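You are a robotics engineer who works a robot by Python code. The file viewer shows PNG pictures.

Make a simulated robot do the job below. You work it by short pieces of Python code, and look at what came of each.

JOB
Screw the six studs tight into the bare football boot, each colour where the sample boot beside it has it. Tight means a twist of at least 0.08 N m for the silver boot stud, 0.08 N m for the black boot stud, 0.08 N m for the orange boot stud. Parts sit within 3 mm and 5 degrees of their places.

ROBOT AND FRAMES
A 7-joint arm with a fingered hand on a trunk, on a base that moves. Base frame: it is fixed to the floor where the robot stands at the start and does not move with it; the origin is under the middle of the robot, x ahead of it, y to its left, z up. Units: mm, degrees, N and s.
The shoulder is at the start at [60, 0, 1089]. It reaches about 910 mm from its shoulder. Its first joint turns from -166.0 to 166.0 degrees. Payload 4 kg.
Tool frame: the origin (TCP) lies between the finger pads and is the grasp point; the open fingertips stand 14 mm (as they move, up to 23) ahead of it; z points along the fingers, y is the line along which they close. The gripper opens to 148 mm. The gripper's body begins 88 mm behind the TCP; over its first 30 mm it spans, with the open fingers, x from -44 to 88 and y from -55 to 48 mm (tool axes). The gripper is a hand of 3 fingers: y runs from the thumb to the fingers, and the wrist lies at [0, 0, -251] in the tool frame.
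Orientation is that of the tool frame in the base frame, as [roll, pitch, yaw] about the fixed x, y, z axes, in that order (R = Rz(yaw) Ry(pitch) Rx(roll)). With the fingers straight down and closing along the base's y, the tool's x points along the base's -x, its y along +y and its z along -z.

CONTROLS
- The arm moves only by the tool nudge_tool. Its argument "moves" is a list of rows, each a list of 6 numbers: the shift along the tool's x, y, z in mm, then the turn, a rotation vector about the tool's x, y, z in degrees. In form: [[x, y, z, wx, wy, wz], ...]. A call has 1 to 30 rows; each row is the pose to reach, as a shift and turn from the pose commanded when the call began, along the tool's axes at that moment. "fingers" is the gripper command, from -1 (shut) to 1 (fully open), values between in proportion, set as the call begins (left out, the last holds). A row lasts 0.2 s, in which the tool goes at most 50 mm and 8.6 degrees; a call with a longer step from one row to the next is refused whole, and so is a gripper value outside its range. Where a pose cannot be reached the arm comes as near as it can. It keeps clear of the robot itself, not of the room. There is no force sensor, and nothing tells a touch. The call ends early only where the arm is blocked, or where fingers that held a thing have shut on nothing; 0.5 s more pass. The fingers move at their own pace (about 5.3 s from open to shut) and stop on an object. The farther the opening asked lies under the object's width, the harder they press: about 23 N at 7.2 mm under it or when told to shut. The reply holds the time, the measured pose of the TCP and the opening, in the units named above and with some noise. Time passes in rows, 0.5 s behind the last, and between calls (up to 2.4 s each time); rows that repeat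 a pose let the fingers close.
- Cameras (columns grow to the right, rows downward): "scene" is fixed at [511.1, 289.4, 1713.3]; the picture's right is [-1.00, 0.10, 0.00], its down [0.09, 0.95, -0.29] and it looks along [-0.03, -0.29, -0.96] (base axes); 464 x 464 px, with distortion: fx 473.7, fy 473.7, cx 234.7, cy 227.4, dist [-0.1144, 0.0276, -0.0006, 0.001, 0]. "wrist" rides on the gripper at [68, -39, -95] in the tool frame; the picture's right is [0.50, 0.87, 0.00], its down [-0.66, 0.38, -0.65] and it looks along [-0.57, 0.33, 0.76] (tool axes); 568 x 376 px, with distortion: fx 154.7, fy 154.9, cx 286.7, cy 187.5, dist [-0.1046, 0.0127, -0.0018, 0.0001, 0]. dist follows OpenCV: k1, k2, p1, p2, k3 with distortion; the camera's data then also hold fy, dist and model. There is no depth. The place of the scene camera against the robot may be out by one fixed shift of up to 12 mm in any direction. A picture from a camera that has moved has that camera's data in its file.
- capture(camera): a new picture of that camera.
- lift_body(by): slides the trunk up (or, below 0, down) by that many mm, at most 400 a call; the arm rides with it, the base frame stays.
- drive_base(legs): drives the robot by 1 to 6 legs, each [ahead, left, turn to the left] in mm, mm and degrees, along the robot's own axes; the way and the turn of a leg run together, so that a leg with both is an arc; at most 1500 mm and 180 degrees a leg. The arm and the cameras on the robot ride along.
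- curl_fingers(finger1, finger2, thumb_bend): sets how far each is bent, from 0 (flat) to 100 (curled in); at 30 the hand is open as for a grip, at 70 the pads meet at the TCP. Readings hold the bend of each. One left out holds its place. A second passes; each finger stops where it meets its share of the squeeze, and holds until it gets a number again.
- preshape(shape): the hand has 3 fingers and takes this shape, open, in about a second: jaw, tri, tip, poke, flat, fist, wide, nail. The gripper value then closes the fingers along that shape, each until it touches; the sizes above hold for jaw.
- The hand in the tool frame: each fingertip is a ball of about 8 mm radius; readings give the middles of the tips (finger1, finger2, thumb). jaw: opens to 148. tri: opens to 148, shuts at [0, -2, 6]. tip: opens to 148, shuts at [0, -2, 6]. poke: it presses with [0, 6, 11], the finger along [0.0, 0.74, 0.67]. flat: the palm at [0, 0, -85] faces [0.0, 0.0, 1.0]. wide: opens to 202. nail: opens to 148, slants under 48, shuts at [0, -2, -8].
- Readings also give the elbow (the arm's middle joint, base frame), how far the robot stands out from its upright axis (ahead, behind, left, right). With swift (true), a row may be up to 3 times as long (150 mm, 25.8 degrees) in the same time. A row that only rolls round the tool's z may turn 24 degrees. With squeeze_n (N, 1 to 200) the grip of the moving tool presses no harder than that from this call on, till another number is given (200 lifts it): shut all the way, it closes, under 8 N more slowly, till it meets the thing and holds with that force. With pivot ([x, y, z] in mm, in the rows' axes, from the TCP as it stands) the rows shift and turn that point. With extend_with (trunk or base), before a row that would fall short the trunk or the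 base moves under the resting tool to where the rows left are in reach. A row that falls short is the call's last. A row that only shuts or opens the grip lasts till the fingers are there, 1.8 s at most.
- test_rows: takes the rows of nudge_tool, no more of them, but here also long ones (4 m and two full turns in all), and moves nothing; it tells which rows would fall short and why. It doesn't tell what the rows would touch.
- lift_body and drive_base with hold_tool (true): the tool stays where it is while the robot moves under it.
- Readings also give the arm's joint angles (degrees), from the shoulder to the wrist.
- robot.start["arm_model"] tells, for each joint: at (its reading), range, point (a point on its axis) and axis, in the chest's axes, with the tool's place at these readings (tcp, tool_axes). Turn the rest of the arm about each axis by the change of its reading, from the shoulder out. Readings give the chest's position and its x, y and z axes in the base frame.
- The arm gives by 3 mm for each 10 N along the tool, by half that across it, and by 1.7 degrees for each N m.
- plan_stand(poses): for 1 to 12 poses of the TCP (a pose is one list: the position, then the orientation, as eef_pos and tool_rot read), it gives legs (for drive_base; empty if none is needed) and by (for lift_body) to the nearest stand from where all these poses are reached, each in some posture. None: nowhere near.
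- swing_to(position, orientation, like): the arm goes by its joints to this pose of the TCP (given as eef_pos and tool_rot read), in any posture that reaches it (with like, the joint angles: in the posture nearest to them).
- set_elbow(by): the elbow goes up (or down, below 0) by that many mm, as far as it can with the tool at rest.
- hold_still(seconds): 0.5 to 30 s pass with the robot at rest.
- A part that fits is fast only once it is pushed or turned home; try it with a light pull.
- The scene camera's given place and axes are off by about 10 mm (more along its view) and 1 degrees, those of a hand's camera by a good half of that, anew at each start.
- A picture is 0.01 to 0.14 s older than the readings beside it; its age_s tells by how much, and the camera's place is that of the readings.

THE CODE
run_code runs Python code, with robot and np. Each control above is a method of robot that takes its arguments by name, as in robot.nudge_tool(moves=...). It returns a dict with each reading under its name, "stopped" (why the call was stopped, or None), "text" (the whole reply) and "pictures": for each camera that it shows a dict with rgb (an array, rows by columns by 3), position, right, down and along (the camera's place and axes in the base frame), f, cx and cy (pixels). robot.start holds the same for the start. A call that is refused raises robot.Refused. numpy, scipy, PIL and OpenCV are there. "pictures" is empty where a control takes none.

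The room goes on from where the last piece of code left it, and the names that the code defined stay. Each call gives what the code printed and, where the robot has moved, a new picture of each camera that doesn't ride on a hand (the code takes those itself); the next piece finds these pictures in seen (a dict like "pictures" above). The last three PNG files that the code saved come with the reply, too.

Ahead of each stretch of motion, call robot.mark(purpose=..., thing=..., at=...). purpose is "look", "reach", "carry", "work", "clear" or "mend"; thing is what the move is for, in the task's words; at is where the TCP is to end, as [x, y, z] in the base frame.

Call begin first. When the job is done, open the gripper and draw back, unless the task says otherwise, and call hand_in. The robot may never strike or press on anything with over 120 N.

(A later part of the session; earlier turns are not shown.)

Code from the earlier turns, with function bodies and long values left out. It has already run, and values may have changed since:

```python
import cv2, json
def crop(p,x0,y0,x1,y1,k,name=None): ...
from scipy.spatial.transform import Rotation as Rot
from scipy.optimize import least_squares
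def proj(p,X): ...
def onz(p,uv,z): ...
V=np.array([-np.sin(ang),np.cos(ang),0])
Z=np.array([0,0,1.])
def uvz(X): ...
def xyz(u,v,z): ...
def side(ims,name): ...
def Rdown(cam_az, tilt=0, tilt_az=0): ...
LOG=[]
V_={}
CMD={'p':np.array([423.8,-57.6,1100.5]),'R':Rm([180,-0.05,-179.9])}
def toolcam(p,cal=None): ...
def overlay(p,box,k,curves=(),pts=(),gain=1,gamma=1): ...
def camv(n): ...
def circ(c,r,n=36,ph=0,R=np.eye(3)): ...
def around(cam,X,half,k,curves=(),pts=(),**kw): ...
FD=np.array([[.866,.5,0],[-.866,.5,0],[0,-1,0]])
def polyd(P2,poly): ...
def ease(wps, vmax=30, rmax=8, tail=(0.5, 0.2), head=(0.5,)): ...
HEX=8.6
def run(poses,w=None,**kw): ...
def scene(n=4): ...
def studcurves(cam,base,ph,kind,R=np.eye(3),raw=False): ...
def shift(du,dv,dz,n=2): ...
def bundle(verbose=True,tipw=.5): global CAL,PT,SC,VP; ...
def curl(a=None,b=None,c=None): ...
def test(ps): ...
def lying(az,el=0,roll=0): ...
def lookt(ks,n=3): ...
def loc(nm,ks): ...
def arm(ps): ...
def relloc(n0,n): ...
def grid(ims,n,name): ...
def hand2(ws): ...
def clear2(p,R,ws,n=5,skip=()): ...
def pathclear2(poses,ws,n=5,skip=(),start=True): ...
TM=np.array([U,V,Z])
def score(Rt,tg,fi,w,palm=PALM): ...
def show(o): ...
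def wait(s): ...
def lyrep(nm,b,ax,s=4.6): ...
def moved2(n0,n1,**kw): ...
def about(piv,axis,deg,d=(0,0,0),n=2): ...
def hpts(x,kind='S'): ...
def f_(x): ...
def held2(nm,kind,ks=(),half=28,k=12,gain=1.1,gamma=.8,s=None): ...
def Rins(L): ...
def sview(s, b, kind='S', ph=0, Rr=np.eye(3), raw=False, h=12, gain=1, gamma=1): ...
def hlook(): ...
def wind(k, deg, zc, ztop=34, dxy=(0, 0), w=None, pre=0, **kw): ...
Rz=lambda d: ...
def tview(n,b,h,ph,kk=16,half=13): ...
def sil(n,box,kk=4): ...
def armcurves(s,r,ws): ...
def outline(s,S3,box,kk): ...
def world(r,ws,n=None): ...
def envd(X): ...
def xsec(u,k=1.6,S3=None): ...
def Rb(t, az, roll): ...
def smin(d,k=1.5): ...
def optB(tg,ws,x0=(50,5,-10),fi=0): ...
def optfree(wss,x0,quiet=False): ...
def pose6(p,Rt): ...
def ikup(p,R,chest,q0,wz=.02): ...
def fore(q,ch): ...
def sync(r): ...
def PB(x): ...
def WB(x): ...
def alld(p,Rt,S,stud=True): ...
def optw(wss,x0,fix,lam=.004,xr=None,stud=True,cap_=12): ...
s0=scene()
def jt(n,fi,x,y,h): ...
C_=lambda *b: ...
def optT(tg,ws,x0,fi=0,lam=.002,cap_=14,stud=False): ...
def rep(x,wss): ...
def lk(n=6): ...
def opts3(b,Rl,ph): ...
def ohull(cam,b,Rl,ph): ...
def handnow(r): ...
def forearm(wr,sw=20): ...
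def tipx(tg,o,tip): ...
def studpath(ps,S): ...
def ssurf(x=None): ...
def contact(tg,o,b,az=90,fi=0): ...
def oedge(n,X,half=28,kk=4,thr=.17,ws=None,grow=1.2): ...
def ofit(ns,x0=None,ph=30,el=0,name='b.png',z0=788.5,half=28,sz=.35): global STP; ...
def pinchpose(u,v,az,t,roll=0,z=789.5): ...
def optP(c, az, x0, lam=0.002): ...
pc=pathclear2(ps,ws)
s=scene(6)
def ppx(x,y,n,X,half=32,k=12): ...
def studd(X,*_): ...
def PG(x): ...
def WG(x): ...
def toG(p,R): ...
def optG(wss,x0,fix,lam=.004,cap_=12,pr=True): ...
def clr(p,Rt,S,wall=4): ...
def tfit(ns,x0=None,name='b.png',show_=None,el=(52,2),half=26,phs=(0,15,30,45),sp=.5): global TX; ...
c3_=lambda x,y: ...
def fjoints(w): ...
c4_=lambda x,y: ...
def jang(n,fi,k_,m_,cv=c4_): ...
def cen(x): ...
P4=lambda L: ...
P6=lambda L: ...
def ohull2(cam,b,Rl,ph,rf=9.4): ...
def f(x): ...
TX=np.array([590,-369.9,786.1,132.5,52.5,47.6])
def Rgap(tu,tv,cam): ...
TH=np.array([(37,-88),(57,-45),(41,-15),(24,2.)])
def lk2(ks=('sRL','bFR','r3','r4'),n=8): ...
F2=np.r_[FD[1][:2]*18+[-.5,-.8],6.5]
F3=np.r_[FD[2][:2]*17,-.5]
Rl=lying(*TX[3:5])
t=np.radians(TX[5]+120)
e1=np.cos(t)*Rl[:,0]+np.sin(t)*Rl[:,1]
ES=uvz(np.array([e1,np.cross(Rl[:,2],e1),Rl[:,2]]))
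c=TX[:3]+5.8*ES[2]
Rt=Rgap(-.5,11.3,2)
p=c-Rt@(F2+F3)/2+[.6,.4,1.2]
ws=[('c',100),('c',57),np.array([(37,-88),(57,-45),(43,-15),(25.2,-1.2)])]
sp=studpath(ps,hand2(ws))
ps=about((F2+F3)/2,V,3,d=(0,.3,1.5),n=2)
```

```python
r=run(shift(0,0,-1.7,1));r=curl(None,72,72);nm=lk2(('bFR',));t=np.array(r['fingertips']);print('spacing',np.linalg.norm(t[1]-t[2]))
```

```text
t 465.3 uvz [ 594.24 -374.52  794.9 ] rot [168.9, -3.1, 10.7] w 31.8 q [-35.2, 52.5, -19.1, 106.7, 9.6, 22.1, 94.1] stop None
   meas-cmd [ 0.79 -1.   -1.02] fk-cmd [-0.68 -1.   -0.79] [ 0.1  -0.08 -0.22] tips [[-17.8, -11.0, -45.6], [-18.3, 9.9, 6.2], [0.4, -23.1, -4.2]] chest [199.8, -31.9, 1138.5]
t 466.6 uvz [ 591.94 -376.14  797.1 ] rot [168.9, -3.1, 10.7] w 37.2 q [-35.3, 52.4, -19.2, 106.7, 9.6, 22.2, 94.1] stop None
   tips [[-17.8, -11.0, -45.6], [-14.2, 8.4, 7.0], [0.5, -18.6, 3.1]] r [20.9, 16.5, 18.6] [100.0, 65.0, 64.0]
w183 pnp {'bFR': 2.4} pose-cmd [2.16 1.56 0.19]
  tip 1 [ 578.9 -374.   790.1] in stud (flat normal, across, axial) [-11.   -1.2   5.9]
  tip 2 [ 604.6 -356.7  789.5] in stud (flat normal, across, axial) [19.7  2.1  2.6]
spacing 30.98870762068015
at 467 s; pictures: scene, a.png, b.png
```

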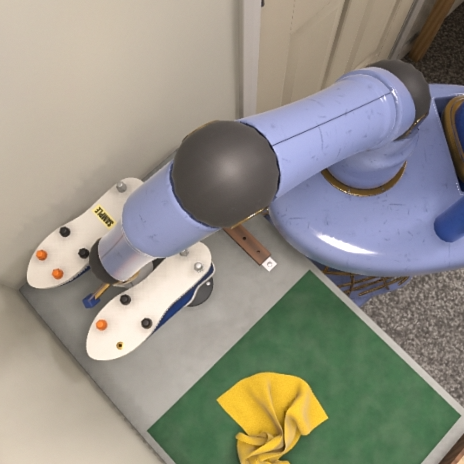

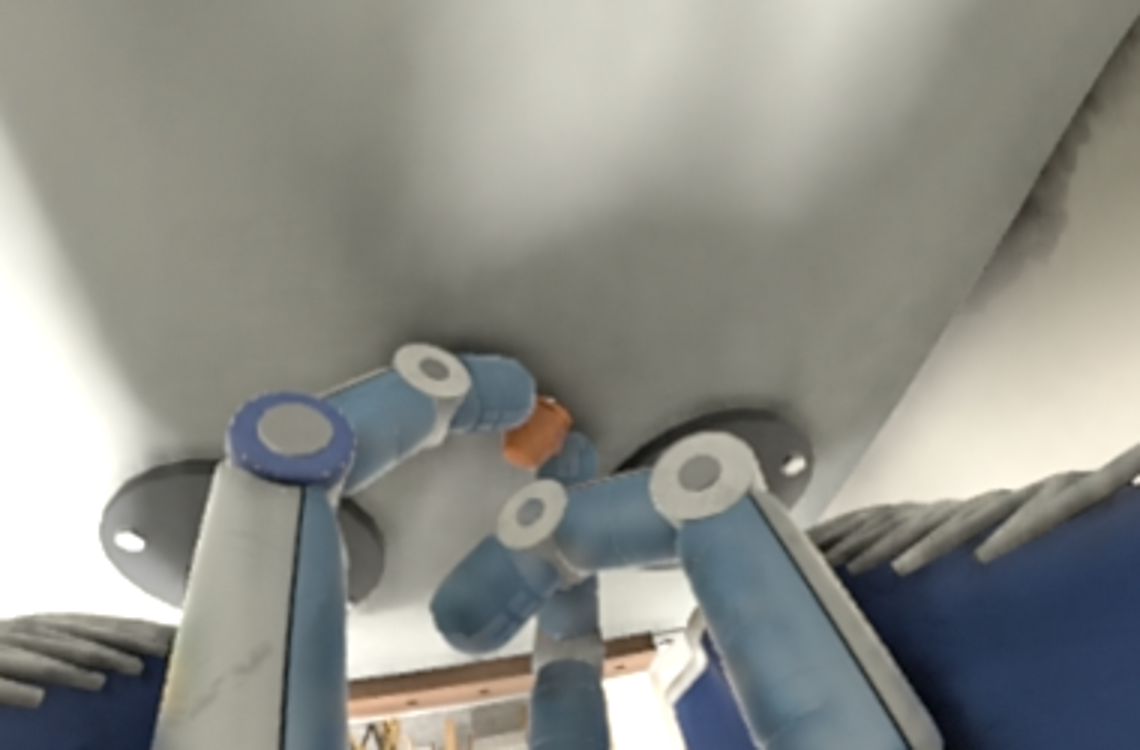

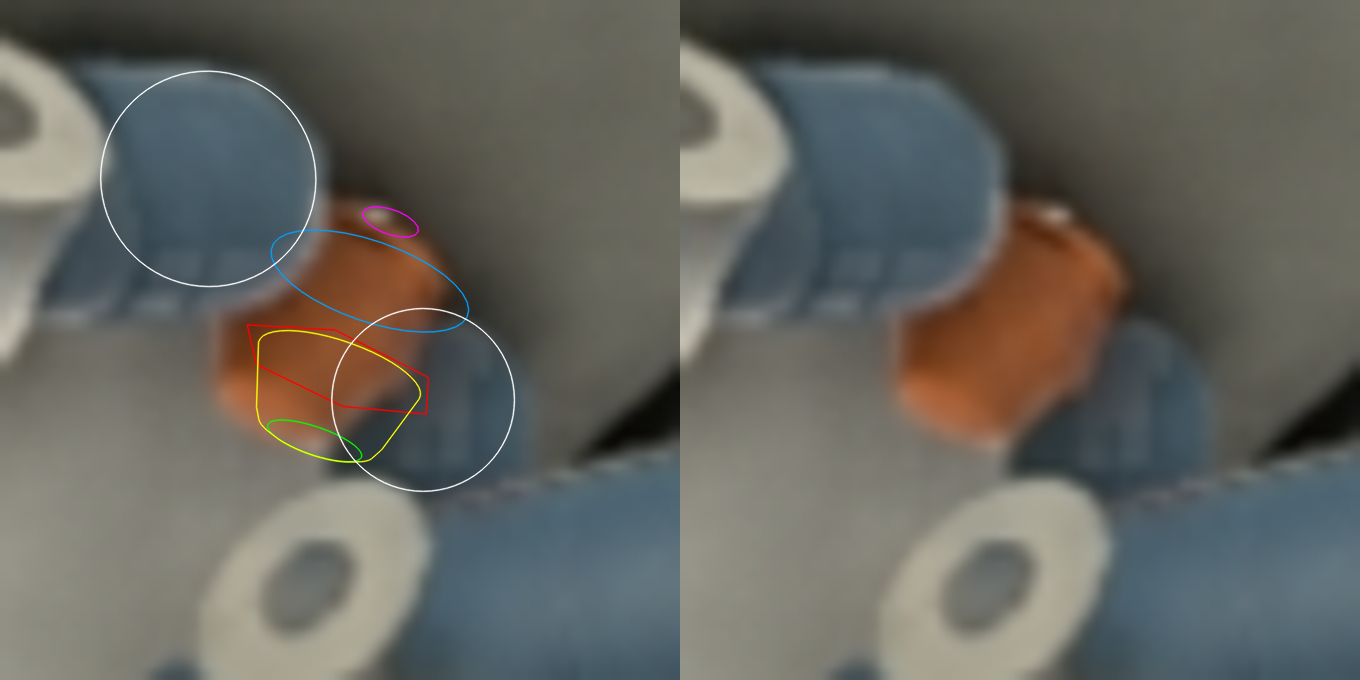

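```python
robot.mark(purpose='carry',thing='orange boot stud',at=list(PT['tL']+20*Z))
r=run([(CMD['p']+dz*Z,CMD['R'].copy()) for dz in (1.5,2.5,4,7)]);nm=lk2(('bRL','sRL'),10);t=np.array(r['fingertips']);print('spacing',np.linalg.norm(t[1]-t[2]))
side([overlay(V_[n],(245,150,315,220),10,gain=1.9,gamma=.9) for n in('w183',nm)],'b.png')
```

```text
t 467.8 uvz [ 591.75 -373.32  802.2 ] rot [168.9, -3.1, 10.7] w 37.5 q [-35.7, 51.4, -19.5, 107.4, 9.5, 22.6, 94.1] stop None
   meas-cmd [-1.7   0.2  -0.72] fk-cmd [-1.97  0.65 -0.82] [ 0.07 -0.02 -0.15] tips [[-17.8, -11.0, -45.6], [-15.0, 9.6, 8.6], [0.3, -16.7, 3.3]] chest [199.7, -31.8, 1138.5]
w184 pnp {'bRL': 0.09, 'sRL': 0.09} pose-cmd [-3.5   2.04 -2.3 ]
  tip 1 [ 571.8 -374.4  793.3] in stud (flat normal, across, axial) [-16.7  -0.9  11.1]
  tip 2 [ 597.9 -358.   794. ] in stud (flat normal, across, axial) [14.   0.9  8.4]
spacing 30.88478589856177
at 468 s; pictures: scene, a.png, b.png
```

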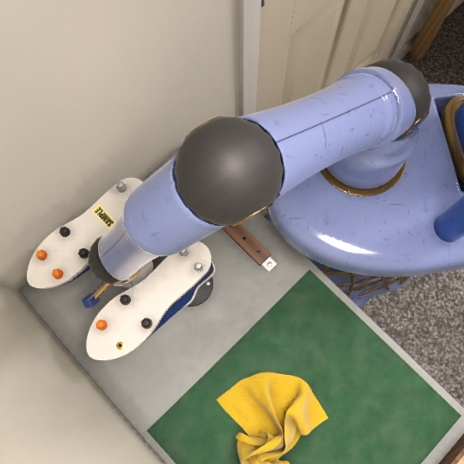

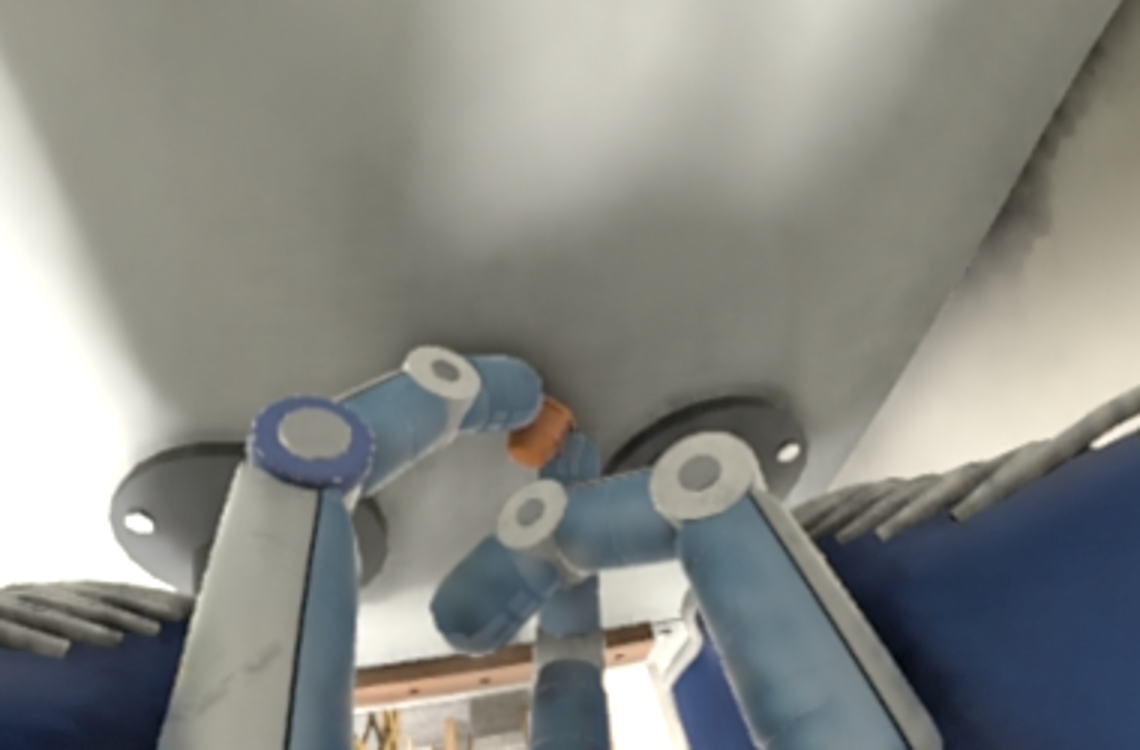

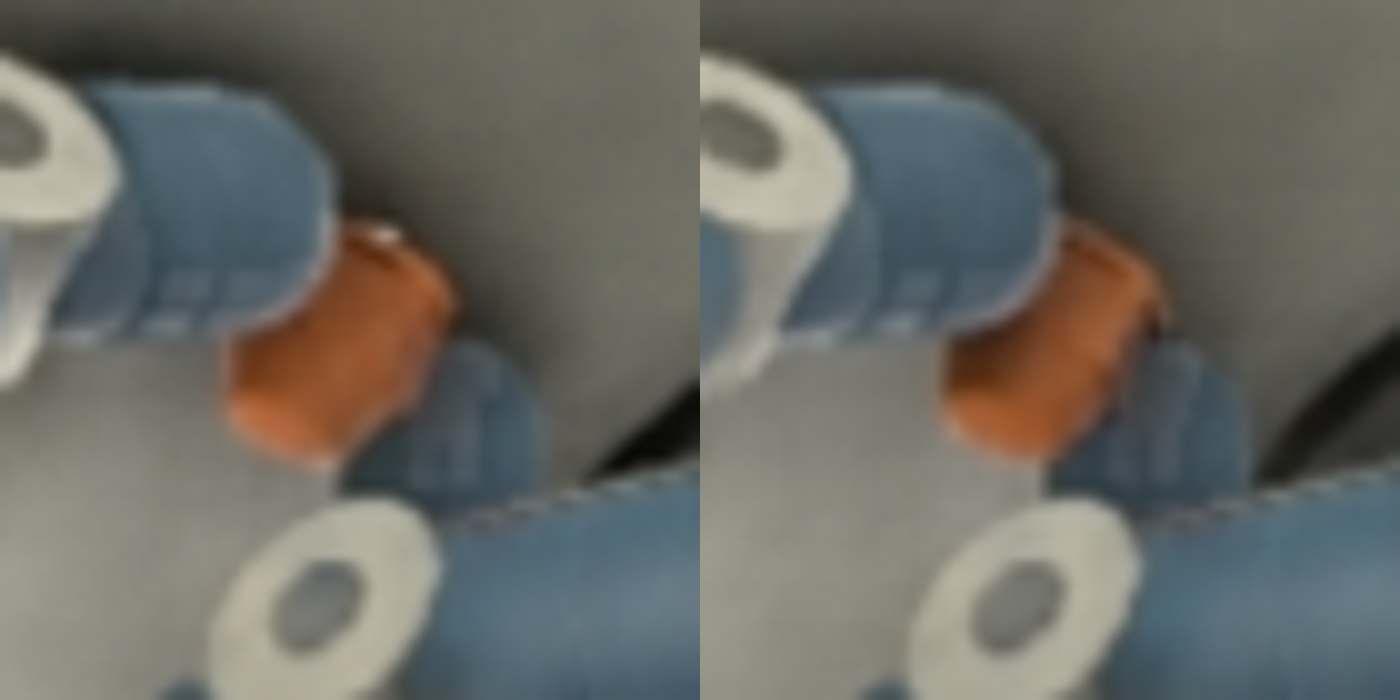

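```python
jang('w184',2,(314,433),(445,371))
THb=np.array([(37,-88),(54.5,-43),(34,-14),(17,3.3)]);ws=[('c',100),('c',65),THb]
WX=[optG([ws],[uu,-353.5,zz,tu,tv,cm],[2],lam=.006) for uu,zz,tu,tv,cm in ((583,915,-2,11.5,0),(580,935,0,11.5,-3),(575,955,0,11,-6),(575,975,0,10,-10),(575,1000,0,10,-10),(580,1030,0,10,-10))]
ps=ease([(*WG(np.array([584,-353.2,913,-3,11.5,0])),8)],rmax=3,tail=(.4,));print(len(ps),pathclear2(ps,ws))
r=run(ps);nm=lk2(('sRL',),10);t=np.array(r['fingertips']);print('spacing',np.linalg.norm(t[1]-t[2]))
side([overlay(V_[n],(245,150,315,220),10,gain=1.9,gamma=.9) for n in('w184',nm)],'b.png')
```

```text
w184 65.0 [[48.7, -42.3], [33.6, -12.2], [16.7, 3.3]] q [14.4 41.  20.8] [47.2 33.7 22.9]
[ 578.4 -353.2  915.    -3.6    8.9   -2.2] 2.6 [(4.0, 'sample', 'f1 0.0'), (4.1, 'bare', 'palm z-112'), (22.5, 'table', 'f2 3.0')] stud 6.4
[ 573.8 -352.4  935.     3.5   11.1   -3.9] 2.7 [(4.2, 'bare', 'th 1.0'), (4.5, 'sample', 'f1 0.3'), (30.8, 'studs', 'palm z-112')] stud 23.5
[ 573.1 -348.6  955.     4.5   10.7  -16.7] 4.3 [(6.6, 'bare', 'th 0.5'), (6.6, 'sample', 'f1 0.5'), (20.6, 'studs', 'cam')] stud 43.0
[ 571.  -345.   975.     8.9   10.2  -29.4] 5.1 [(9.2, 'sample', 'f1 1.0'), (9.4, 'bare', 'th 0.8'), (17.0, 'studs', 'cam')] stud 64.3
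[ 573.  -352.5 1000.     1.2   17.7  -15.3] 11.2 [(13.1, 'sample', 'f1 1.0'), (13.2, 'bare', 'th 1.0'), (25.0, 'studs', 'th 1.0')] stud 88.5
[ 580.  -353.5 1030.     0.    10.   -10. ] 12.0 [(20.1, 'studs', 'th 1.0'), (23.0, 'bare', 'th 1.5'), (24.7, 'sample', 'f2 3.0')] stud 116.8
4 [(1.1, 'bare', 'palm z-112', 1), (1.5, 'sample', 'f1 0.0', 0), (9.8, 'table', 'th 3.0', 0), (18.6, 'studs', 'palm z-112', 0), (23.5, 'sample stand', 'f2 3.0', 0)]
t 469.1 uvz [ 589.25 -375.67  814.8 ] rot [171.3, -8.2, 8.9] w 37.5 q [-34.0, 47.2, -18.0, 113.5, 11.1, 15.0, 93.4] stop None
   meas-cmd [ 0.05 -2.55 -0.34] fk-cmd [-0.54 -0.13 -0.56] [-0.    0.16 -0.06] tips [[-17.8, -11.0, -45.6], [-15.0, 9.6, 8.6], [0.3, -16.7, 3.3]] chest [199.7, -31.8, 1138.5]
w185 pnp {'sRL': 0.04} pose-cmd [ 0.08 -0.8  -0.76]
  tip 1 [ 571.9 -376.5  805.2] in stud (flat normal, across, axial) [-16.1  -9.5  19.6]
  tip 2 [ 598.1 -360.5  808.7] in stud (flat normal, across, axial) [14.7 -9.7 18.8]
spacing 30.88478589856177
at 469 s; pictures: scene, a.png, b.png
```

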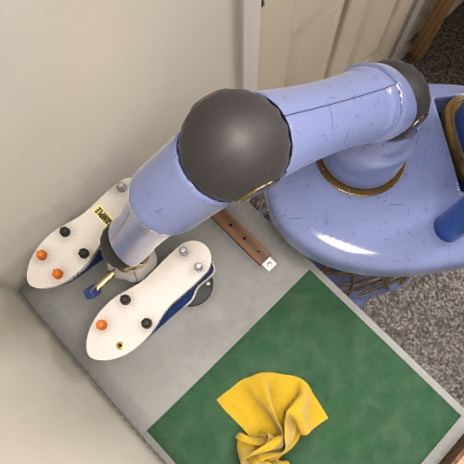

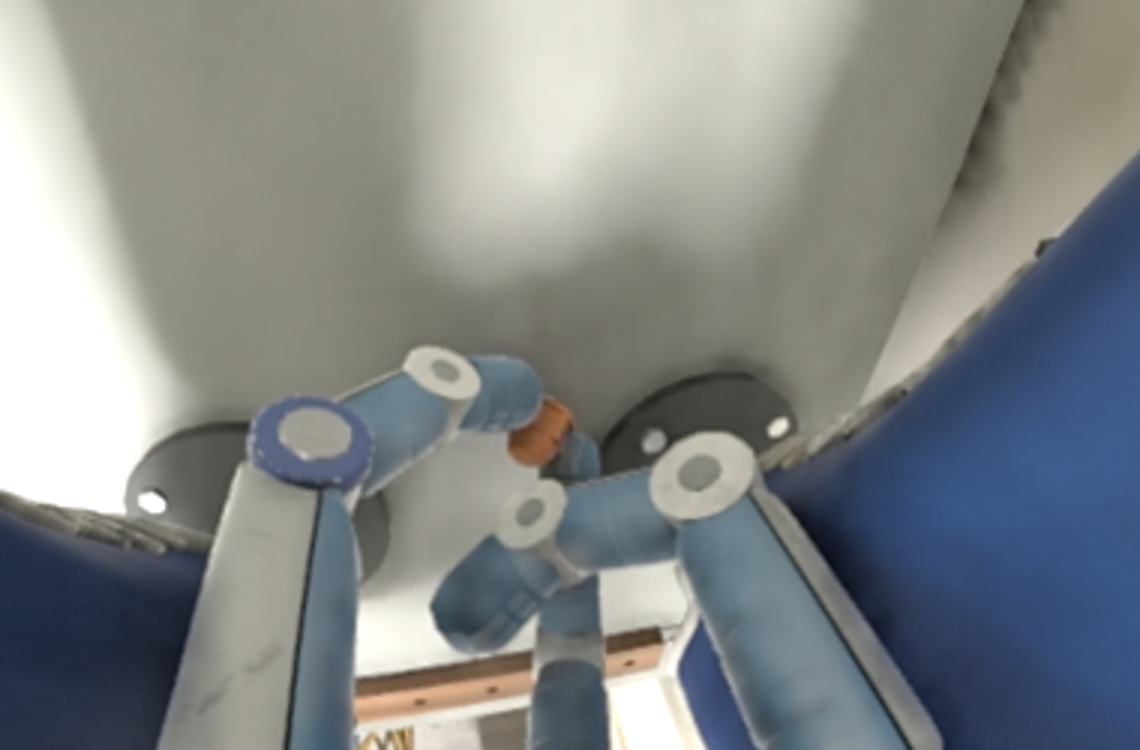

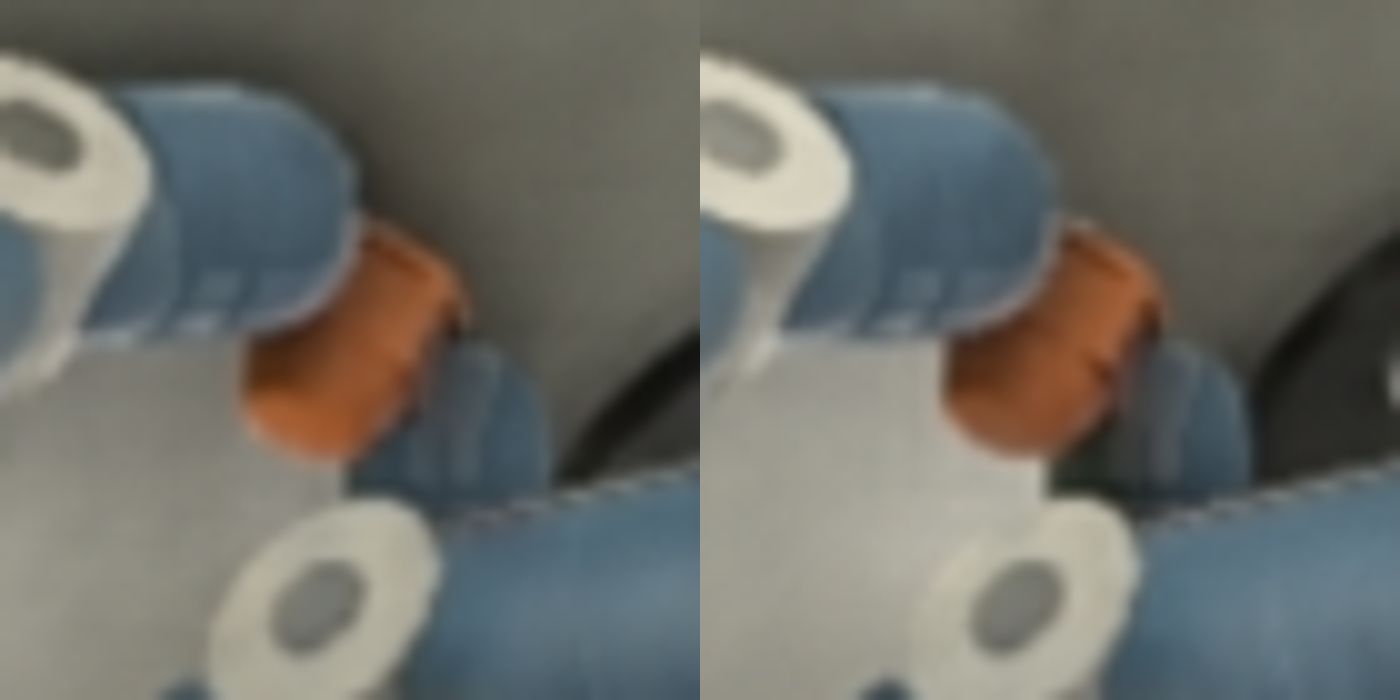

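```python
cp=lambda L:np.array([((x+.5)/10+245-.5,(y+.5)/10+150-.5) for x,y in L])
sH=cp([(244,385),(255,420),(285,447),(320,458),(350,447),(380,221),(420,239),(455,274),(468,305),(244,350)]);cT=cp([(405,370)]);cB=cp([(447,293),(372,243)])
tc=toolcam(V_['w185']);B2=np.array([-14.8,9.2,7.6]);B3=np.array([.3,-16.7,3.3]);ex=(B3-B2)/np.linalg.norm(B3-B2)
def hpose(x):
    z0=np.array([0,0,-1.]);z0-=ex*(z0@ex);z0/=np.linalg.norm(z0);R0=np.array([ex,np.cross(z0,ex),z0]).T@Rot.from_rotvec([x[3],0,0],degrees=True).as_matrix()@Rot.from_rotvec([0,x[4],x[5]],degrees=True).as_matrix()
    return (B2+B3)/2-R0@np.array(x[:3]),R0
def f(x):
    b,R0=hpose(x);near=lambda P_,z:(P_[:,None]-proj(tc,circ(b+z*R0[:,2],8.75,6,30,R0))[None]);pick=lambda D:D[np.arange(len(D)),np.linalg.norm(D,axis=2).argmin(1)].ravel()
    return np.r_[polyd(sH,ohull2(tc,b,R0,0,9.1))/.4,pick(near(cT,HEX))/.7,pick(near(cB,1.2))/.7,x[0]/.8,x[1]/2,x[4]/4,x[5]/4]
res=sorted((least_squares(f,[0,0,5.5,a0,0,0]) for a0 in(-26,26)),key=lambda s:s.cost);x=res[0].x;print(x.round(1),res[0].cost,np.sqrt(np.diag(np.linalg.inv(res[0].jac.T@res[0].jac))).round(1))
HX=x.copy();HB,HR=hpose(x);TIP=HB-5.2*HR[:,2];print(HB,HR[:,2],TIP)
def hview(n,half=26,k=12,ks=(),s=None,gain=1.5):
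    cam=camv(n) if s is None else s;a,R=VP[n];b=a+R@HB;cs=studcurves(cam,b,0,'O',R@HR,raw=True)+[(proj(cam,circ(PT[k_],r_)),(0,255,255)) for k_ in ks for r_ in(2.7,6.6)]
    return [around(cam,b,half,k,cs,gain=gain,gamma=.9),around(cam,b,half,k,gain=gain,gamma=.9)]
side(hview('w185'),'a.png')
def Rins2(A):
    R_=Rdown(A);ax_=R_@HR[:,2];w_=np.cross(ax_,Z);return Rot.from_rotvec(w_/np.linalg.norm(w_)*np.arccos(ax_@Z)).as_matrix()@R_
for A in (305,315,325):
    R_=Rins2(A);p_=PT['tL']-R_@TIP;print(A,toG(p_,R_).round(1),uvz(p_-251*R_[:,2]).round(),clear2(p_,R_,ws,4),[(uvz(p_+R_@B)-uvz(PT['tL'])).round(1) for B in(B2,B3)])
```

```text
[  0.5  -0.3   5.1 -30.4   3.6  -2.5] 6.735467449083827 [0.6 0.6 0.4 2.6 2.5 2.9]
[-5.35 -2.48 10.06] [-0.47 -0.2  -0.86] [-2.93 -1.43 14.54]
305 [ 678.8 -308.9 1027.4   -9.6  -29.   -55. ] [ 655. -382. 1157.] [(2.8, 'bare', 'f2 3.0'), (8.3, 'studs', 'f1 1.0'), (59.3, 'back wall', 'th 1.0'), (74.1, 'sample', 'cam')] [array([-13. ,   6.7,   9.4]), array([13.6, -7.7, 11.3])]
315 [ 689.1 -311.4 1027.4   -4.4  -30.2  -45. ] [ 678. -387. 1157.] [(2.8, 'bare', 'f2 3.0'), (5.5, 'studs', 'f1 1.0'), (45.1, 'back wall', 'cam'), (78.5, 'sample', 'f1 0.3')] [array([-14. ,   4.3,   9.4]), array([14.7, -5.2, 11.3])]
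325 [ 699.7 -312.1 1027.4    0.9  -30.5  -35. ] [ 702. -389. 1157.] [(2.8, 'bare', 'f2 3.0'), (5.1, 'studs', 'f1 1.0'), (25.4, 'back wall', 'cam'), (78.8, 'sample', 'f1 0.3')] [array([-14.5,   1.8,   9.4]), array([15.4, -2.6, 11.3])]
at 469 s; pictures: a.png
```

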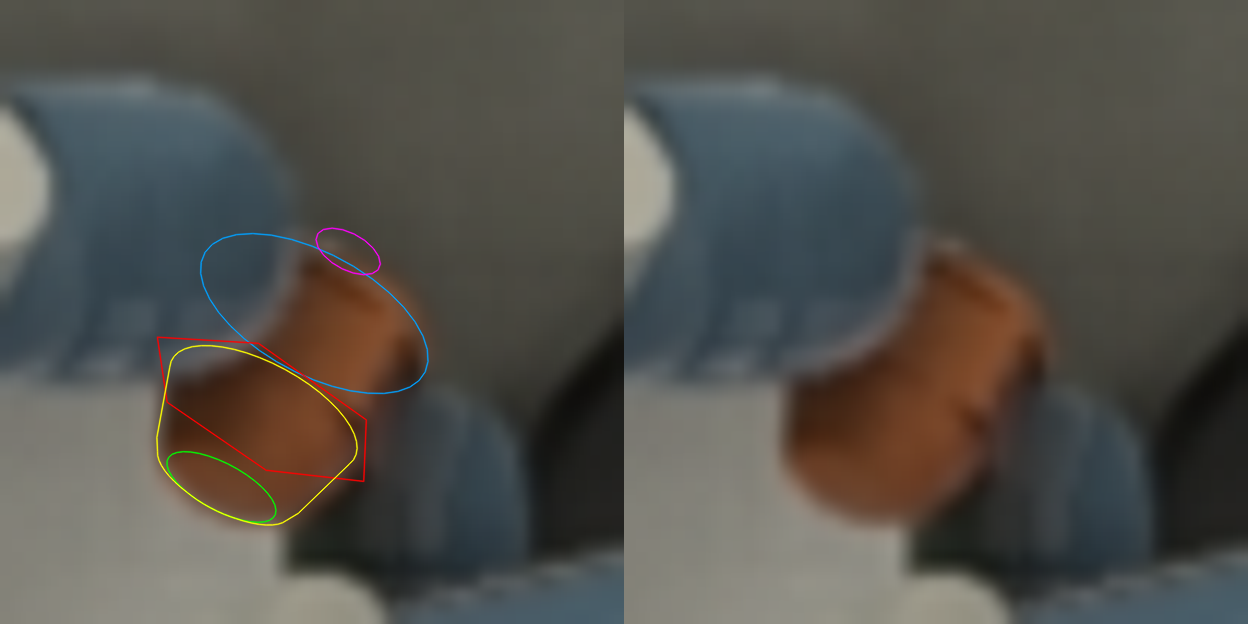

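```python
RI=Rins2(300);pI=PT['tL']-RI@TIP
wp=[[576,-352.3,935,1,11,-3],[574,-350.5,957,2,10,-10],[573,-349.5,980,3,9,-16],[574,-351,1010,2,7,-22],[580,-353,1045,0,2,-28],[596,-349,1078,-2,-5,-35]]
W_=[(*WG(np.array(x,float)),v_) for x,v_ in zip(wp,(12,14,18,22,25,28))]+[(pI+xyz(-22,-14,36),Rot.from_matrix([RI,WG(np.array(wp[-1],float))[1]]).mean([.85,.15]).as_matrix(),28),(pI+20*Z,RI,18),(pI+8*Z,RI,10)]
ps=ease(W_,rmax=7);pc=pathclear2(ps,ws);print(len(ps),pc,[round(float(envd(uvz(p+R@TIP)[None])[0])) for p,R in ps]);arm(ps);assert pc[0][0]>2.4 and test(ps)
robot.mark(purpose='carry',thing='orange boot stud',at=list(pI))
r=run(ps);nm,p,a,R=lookt([],8);s=scene(8)
crop(p,0,0,568,376,2,'c.png');side(hview(nm,ks=['tL'],gain=1.1),'a.png');side(hview(nm,half=16,k=20,ks=['tL'],s=s,gain=1),'b.png')
```

```text
19 [(1.7, 'bare', 'th 1.0', 5), (3.4, 'sample', 'f1 0.3', 0), (14.8, 'studs', 'th 1.0', 7), (23.2, 'table', 'f2 3.0', 0), (28.1, 'sample stand', 'f2 3.0', 0)] [26, 36, 31, 30, 34, 39, 41, 45, 47, 44, 32, 17, 17, 30, 33, 24, 15, 10, 8]
4 [-39.  41. -25. 114.  13.  28. 103.] 0.0 elbow [ 428. -197. 1373.] wrist [ 580. -325. 1115.]
9 [-36.  29. -27. 107.  23.  49. 113.] 0.0 elbow [ 375. -209. 1417.] wrist [ 589. -360. 1224.]
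14 [-29.  37. -19.  97.  47.  59. 123.] 0.0 elbow [ 409. -237. 1386.] wrist [ 632. -379. 1197.]
18 [-28.  41. -16.  95.  51.  57. 123.] 0.0 elbow [ 427. -243. 1368.] wrist [ 643. -377. 1165.]
Traceback (most recent call last):
  File "code277", line 4, in <module>
    ps=ease(W_,rmax=7);pc=pathclear2(ps,ws);print(len(ps),pc,[round(float(envd(uvz(p+R@TIP)[None])[0])) for p,R in ps]);arm(ps);assert pc[0][0]>2.4 and test(ps)
                                                                                                                                       ^^^^^^^^^^^^^^^^^^^^^^^^^
AssertionError
at 469 s; pictures: none, as the robot has not moved
```

```python
wp=[[576,-352.3,935,1,11,-3],[573,-351.3,957,2,10,-10],[571,-352,980,3,10,-17],[572,-354,1010,2,7,-23],[580,-354,1045,0,2,-28],[596,-349,1078,-2,-5,-35]]
W_=[(*WG(np.array(x,float)),v_) for x,v_ in zip(wp,(12,14,18,22,25,28))]+W_[6:]
ps=ease(W_,rmax=7);pc=pathclear2(ps,ws);print(len(ps),pc);assert pc[0][0]>2.4 and test(ps)
robot.mark(purpose='carry',thing='orange boot stud',at=list(pI))
r=run(ps);nm,p,a,R=lookt([],8);s=scene(8)
crop(p,0,0,568,376,2,'c.png');side(hview(nm,ks=['tL'],gain=1.1),'a.png');side(hview(nm,half=16,k=20,ks=['tL'],s=s,gain=1),'b.png')
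```

```text
19 [(2.3, 'bare', 'palm z-112', 0), (3.4, 'sample', 'f1 0.3', 0), (17.1, 'studs', 'f1 1.0', 18), (23.2, 'table', 'f2 3.0', 0), (28.1, 'sample stand', 'f2 3.0', 0)]
Traceback (most recent call last):
  File "code278", line 3, in <module>
    ps=ease(W_,rmax=7);pc=pathclear2(ps,ws);print(len(ps),pc);assert pc[0][0]>2.4 and test(ps)
                                                                     ^^^^^^^^^^^^^^^^^^^^^^^^^
AssertionError
at 469 s; pictures: none, as the robot has not moved
```

```python
assert test(ps)
robot.mark(purpose='carry',thing='orange boot stud',at=list(pI))
r=run(ps);nm,p,a,R=lookt([],8);s=scene(8)
crop(p,0,0,568,376,2,'c.png');side(hview(nm,ks=['tL'],gain=1.1),'a.png');side(hview(nm,half=16,k=20,ks=['tL'],s=s,gain=1),'b.png')
```

```text
every row is in reach
fingertips at the last pose, as now bent (base frame): [[711.0, 221.0, 999.0], [688.0, 234.0, 947.0], [719.0, 236.0, 950.0]]
t 473.3 uvz [ 692.91 -262.21  948.8 ] rot [-166.8, 27.9, -48.4] w 36.0 q [-26.4, 41.4, -15.1, 95.4, 50.9, 56.9, 122.9] stop None
   meas-cmd [-1.06 -1.78 -0.43] fk-cmd [-0.37 -1.69 -0.41] [ 0.09 -0.09 -0.1 ] tips [[-17.9, -8.5, -43.8], [-15.0, 9.6, 8.6], [0.3, -16.7, 3.3]] chest [199.7, -31.9, 1138.5]
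w186
at 473 s; pictures: scene, c.png, a.png, b.png
```

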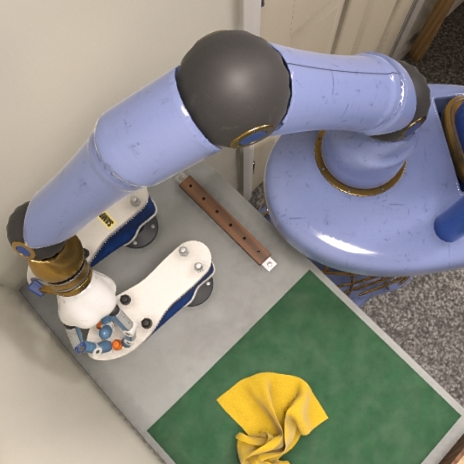

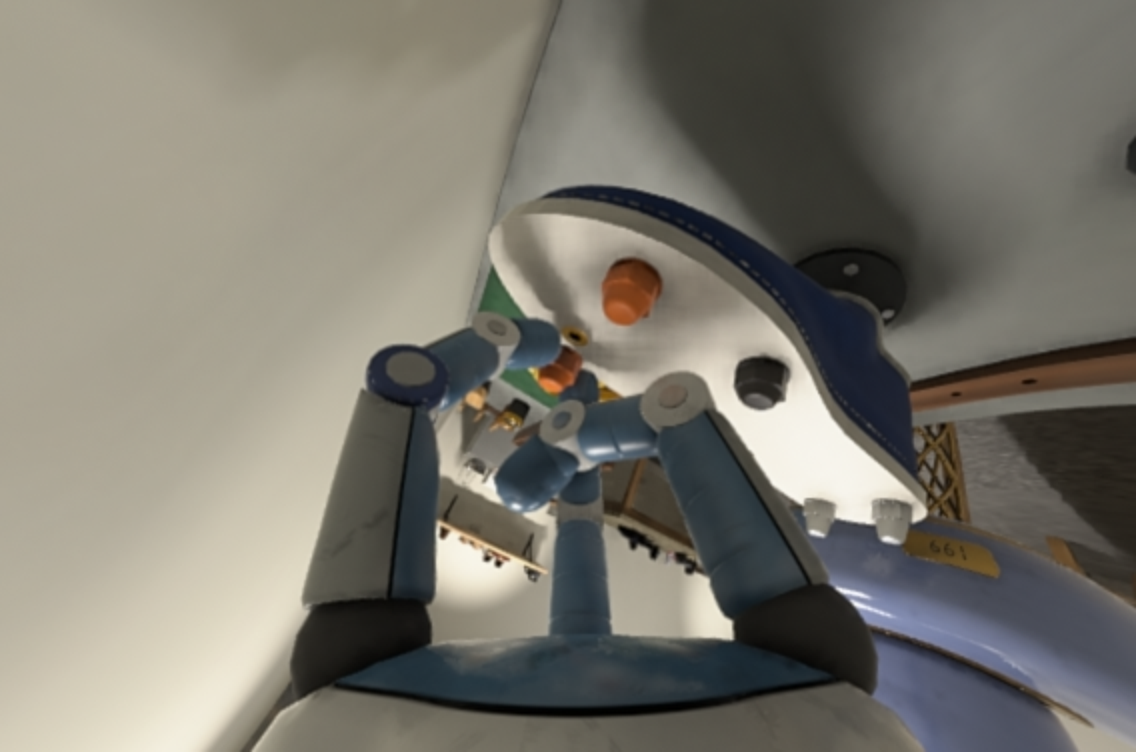

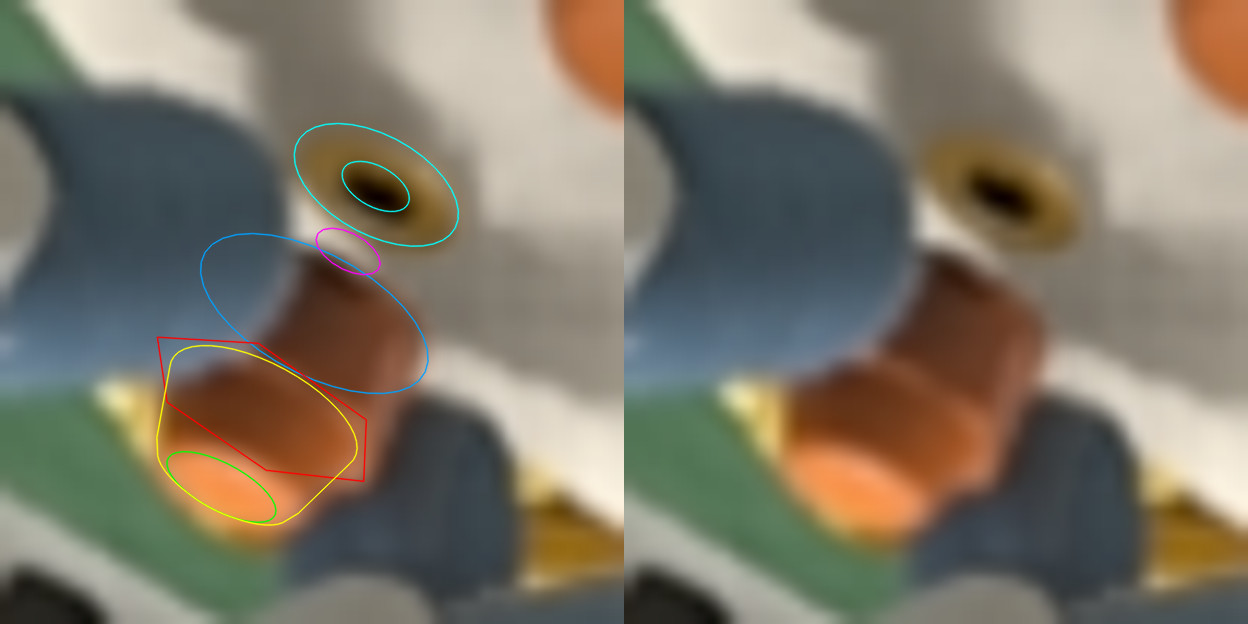

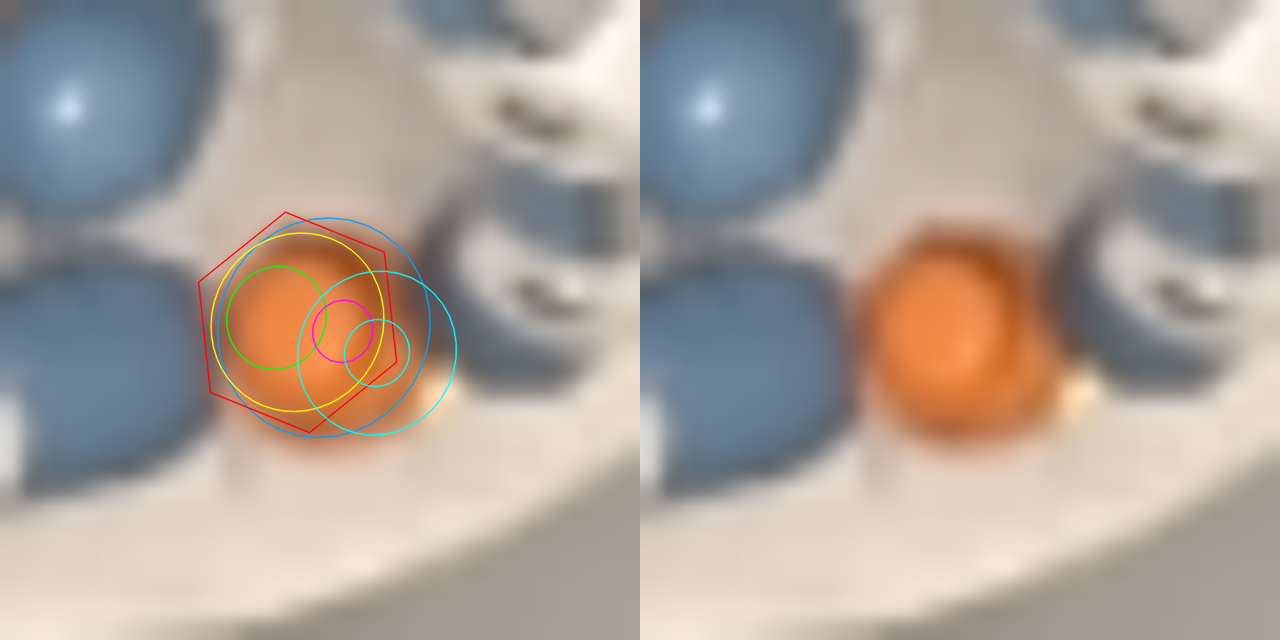

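```python
a,R=loc('w186',['tL','bFR','r5','r6']);print('tip-socket',uvz(a+R@TIP-PT['tL']),uvz(R@HR[:,2]))
def ocen(s,X,h=9):
    c=proj(s,X)[0].round().astype(int);im=s['rgb'][c[1]-h:c[1]+h+1,c[0]-h:c[0]+h+1];w=np.clip((im[...,0]-im[...,1]-25)/45,0,1);yy,xx=np.mgrid[-h:h+1,-h:h+1];return c+np.array([(w*xx).sum(),(w*yy).sum()])/w.sum(),w.sum()
def mcen(s,b,Rl,ph=0):
    m=cv2.moments(ohull2(s,b,Rl,ph,9.1).astype(np.float32));return np.array([m['m10'],m['m01']])/m['m00'],m['m00']
o,ar=ocen(s0,PT['tR']+6*Z);m,am=mcen(s0,PT['tR'],np.eye(3));SB=o-m;print('ref bias px',SB,ar,am)
o,ar=ocen(s,a+R@HB+6*Z);m,am=mcen(s,a+R@HB,R@HR);print(o-m,ar,am,'shift mm',uvz(onz(s,o-SB,948)-onz(s,m,948)))
grid(sview(s,a+R@HB,'O',0,R@HR,raw=True,h=14.5)+sview(s0,PT['tR'],'O',0,h=14.5),2,'b.png')
side([overlay(V_['w186'],(258,158,302,202),16,gain=1.9,gamma=1),overlay(V_['w185'],(258,158,302,202),16,gain=2.2,gamma=1)],'a.png')
```

```text
pnp {'r5': 1.73, 'r6': 3.78, 'tL': 0.05, 'bFR': 0.06} pose-cmd [ 0.13 -1.85 -1.09]
tip-socket [ 0.26 -1.89  6.91] [-0.01  0.    1.  ]
ref bias px [-0.14  0.11] 104.76666666666665 102.32516910042614
[0.29 0.68] 94.07777777777778 106.89089232392143 shift mm [0.11 1.16 0.  ]
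at 473 s; pictures: b.png, a.png
```

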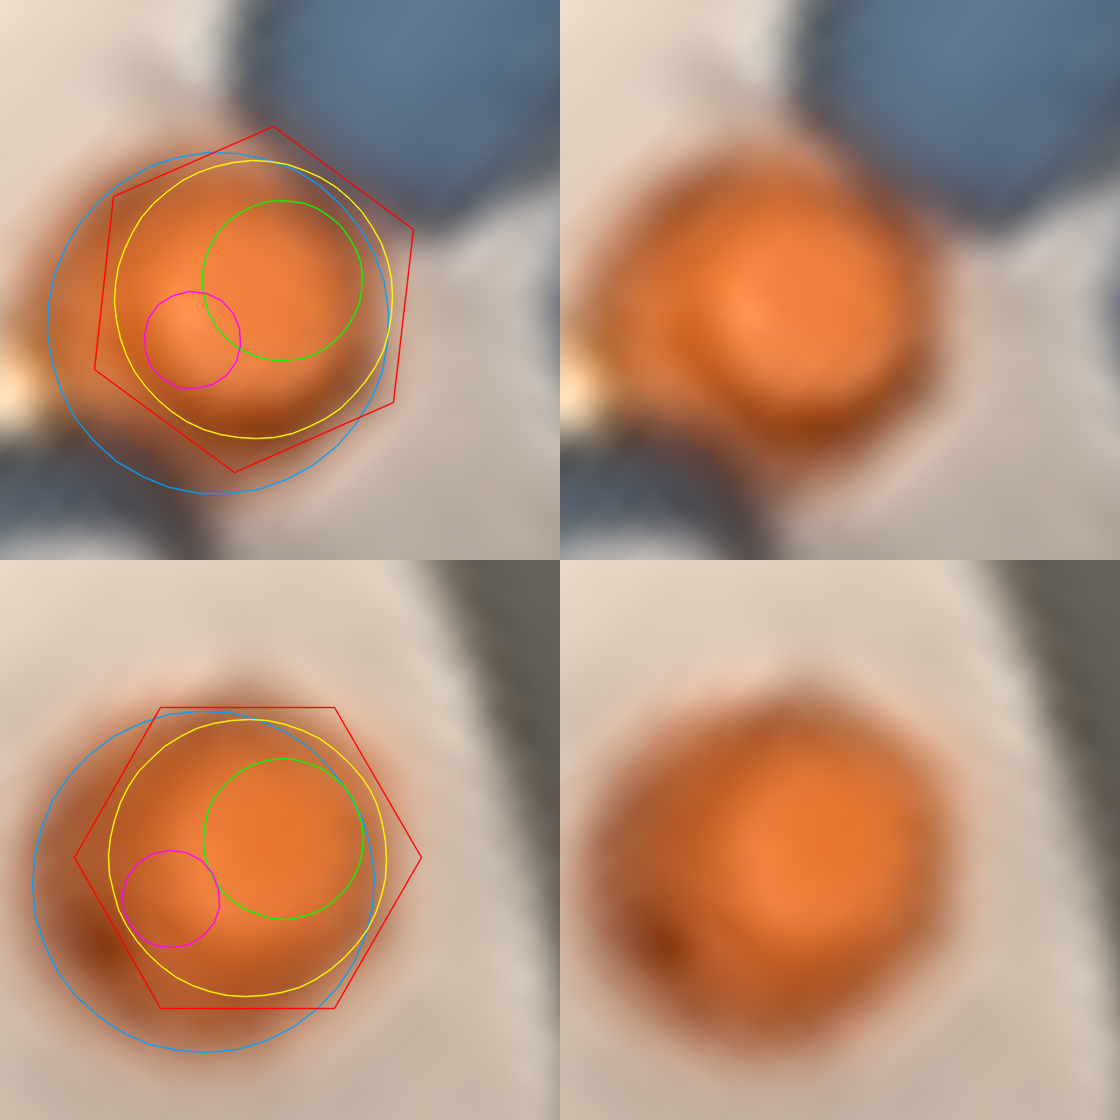

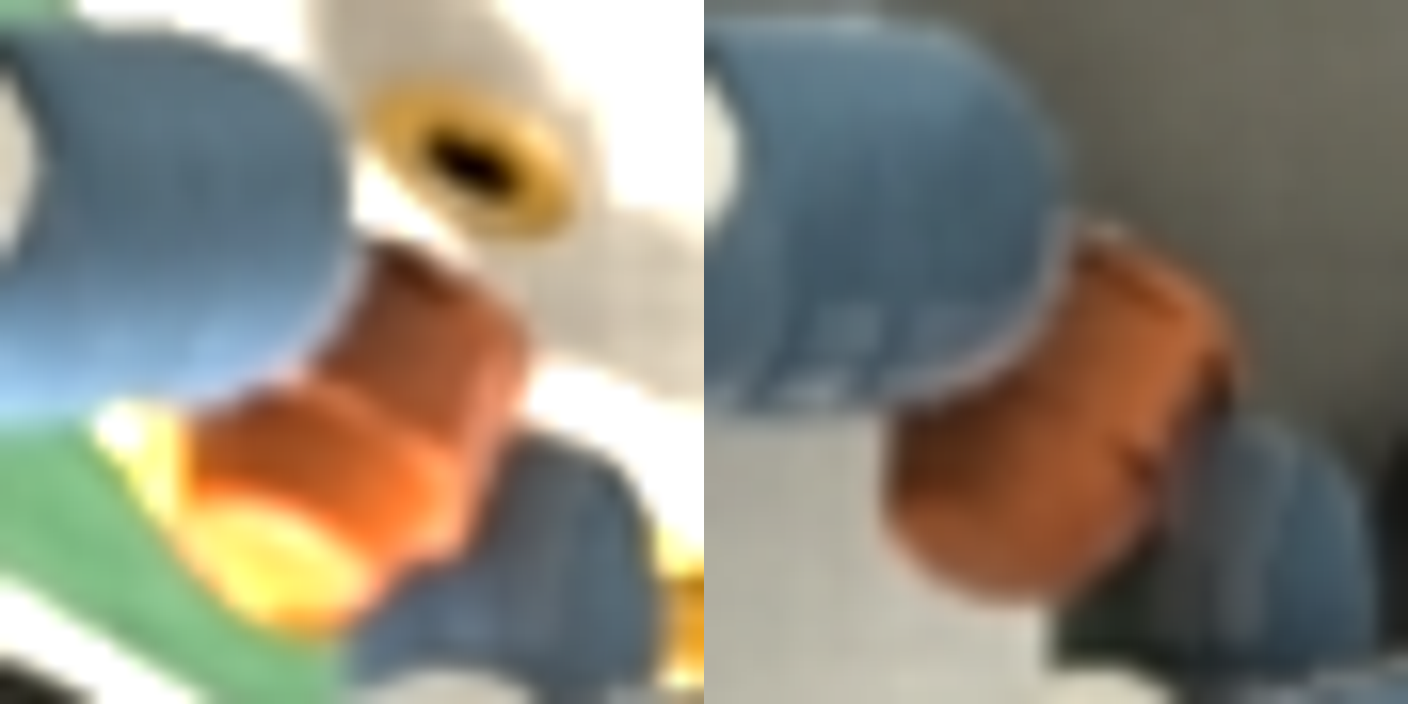

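```python
a,R=loc('w186',['tL','bFR']);a,R=relloc('w84','w186');cam=camv('w186')
cq=lambda L:np.array([((x+.5)/16+258-.5,(y+.5)/16+158-.5) for x,y in L])
sH=cq([(390,240),(440,260),(490,295),(527,340),(187,440),(180,500),(215,590),(265,628),(320,637)]);cT=cq([(447,455),(305,385)]);tp_=cq([(272,570)])[0]
o,_=ocen(s,a+R@HB+6*Z);b0=a+R@HB;topS=proj(s,PT['tL']+xyz(.26-.2-.5,-1.89+1,6.9+20))[0]
def f(x):
    b,R0=hpose(x);bw,Rw=a+R@b,R@R0;near=lambda P_,z:(P_[:,None]-proj(cam,circ(bw+z*Rw[:,2],8.75,6,30,Rw))[None]);pick=lambda D:D[np.arange(len(D)),np.linalg.norm(D,axis=2).argmin(1)].ravel()
    return np.r_[polyd(sH,ohull2(cam,bw,Rw,0,9.1))/.4,pick(near(cT,HEX))/.9,(proj(cam,bw+14.8*Rw[:,2])[0]-tp_)/.4,(mcen(s,bw,Rw)[0]+SB-o)/.2,(proj(s,bw+14.8*Rw[:,2])[0]-topS)/.3,x[0]/1,x[1]/2,x[4]/4,x[5]/4]
def mcen(s,b,Rl,ph=0):
    q=ohull2(s,b,Rl,ph,9.1);c0=q.mean(0);q=q-c0;q2=np.roll(q,-1,0);cr=q[:,0]*q2[:,1]-q2[:,0]*q[:,1];return c0+((q+q2)*cr[:,None]).sum(0)/(3*cr.sum()),abs(cr.sum())/2
s_=least_squares(f,HX);x=s_.x;print(x.round(1),s_.cost,np.sqrt(np.diag(np.linalg.inv(s_.jac.T@s_.jac))).round(1))
HX=x.copy();HB,HR=hpose(x);TIP=HB-5.2*HR[:,2];print('tip-socket',uvz(a+R@TIP-PT['tL']),'axis',uvz(R@HR[:,2]),'balls',[uvz(a+R@B-PT['tL']).round(1) for B in (B2,B3)])
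side(hview('w186',ks=['tL'],gain=1.4),'a.png')
```

```text
pnp {'tL': 0.05, 'bFR': 0.03} pose-cmd [ 0.21 -1.82 -1.2 ]
relloc 4 edge pts, med 0.17 pose-cmd [ 0.21 -2.   -1.33]
[  1.6  -1.2   4.5 -24.    3.6   0.1] 12.173565277608958 [0.2 0.2 0.2 1.9 1.8 2.7]
tip-socket [0.4  0.26 7.49] axis [-0.06 -0.1   0.99] balls [array([-12.1,   5.8,  16.1]), array([ 13. , -10.9,  18. ])]
at 473 s; pictures: a.png
```

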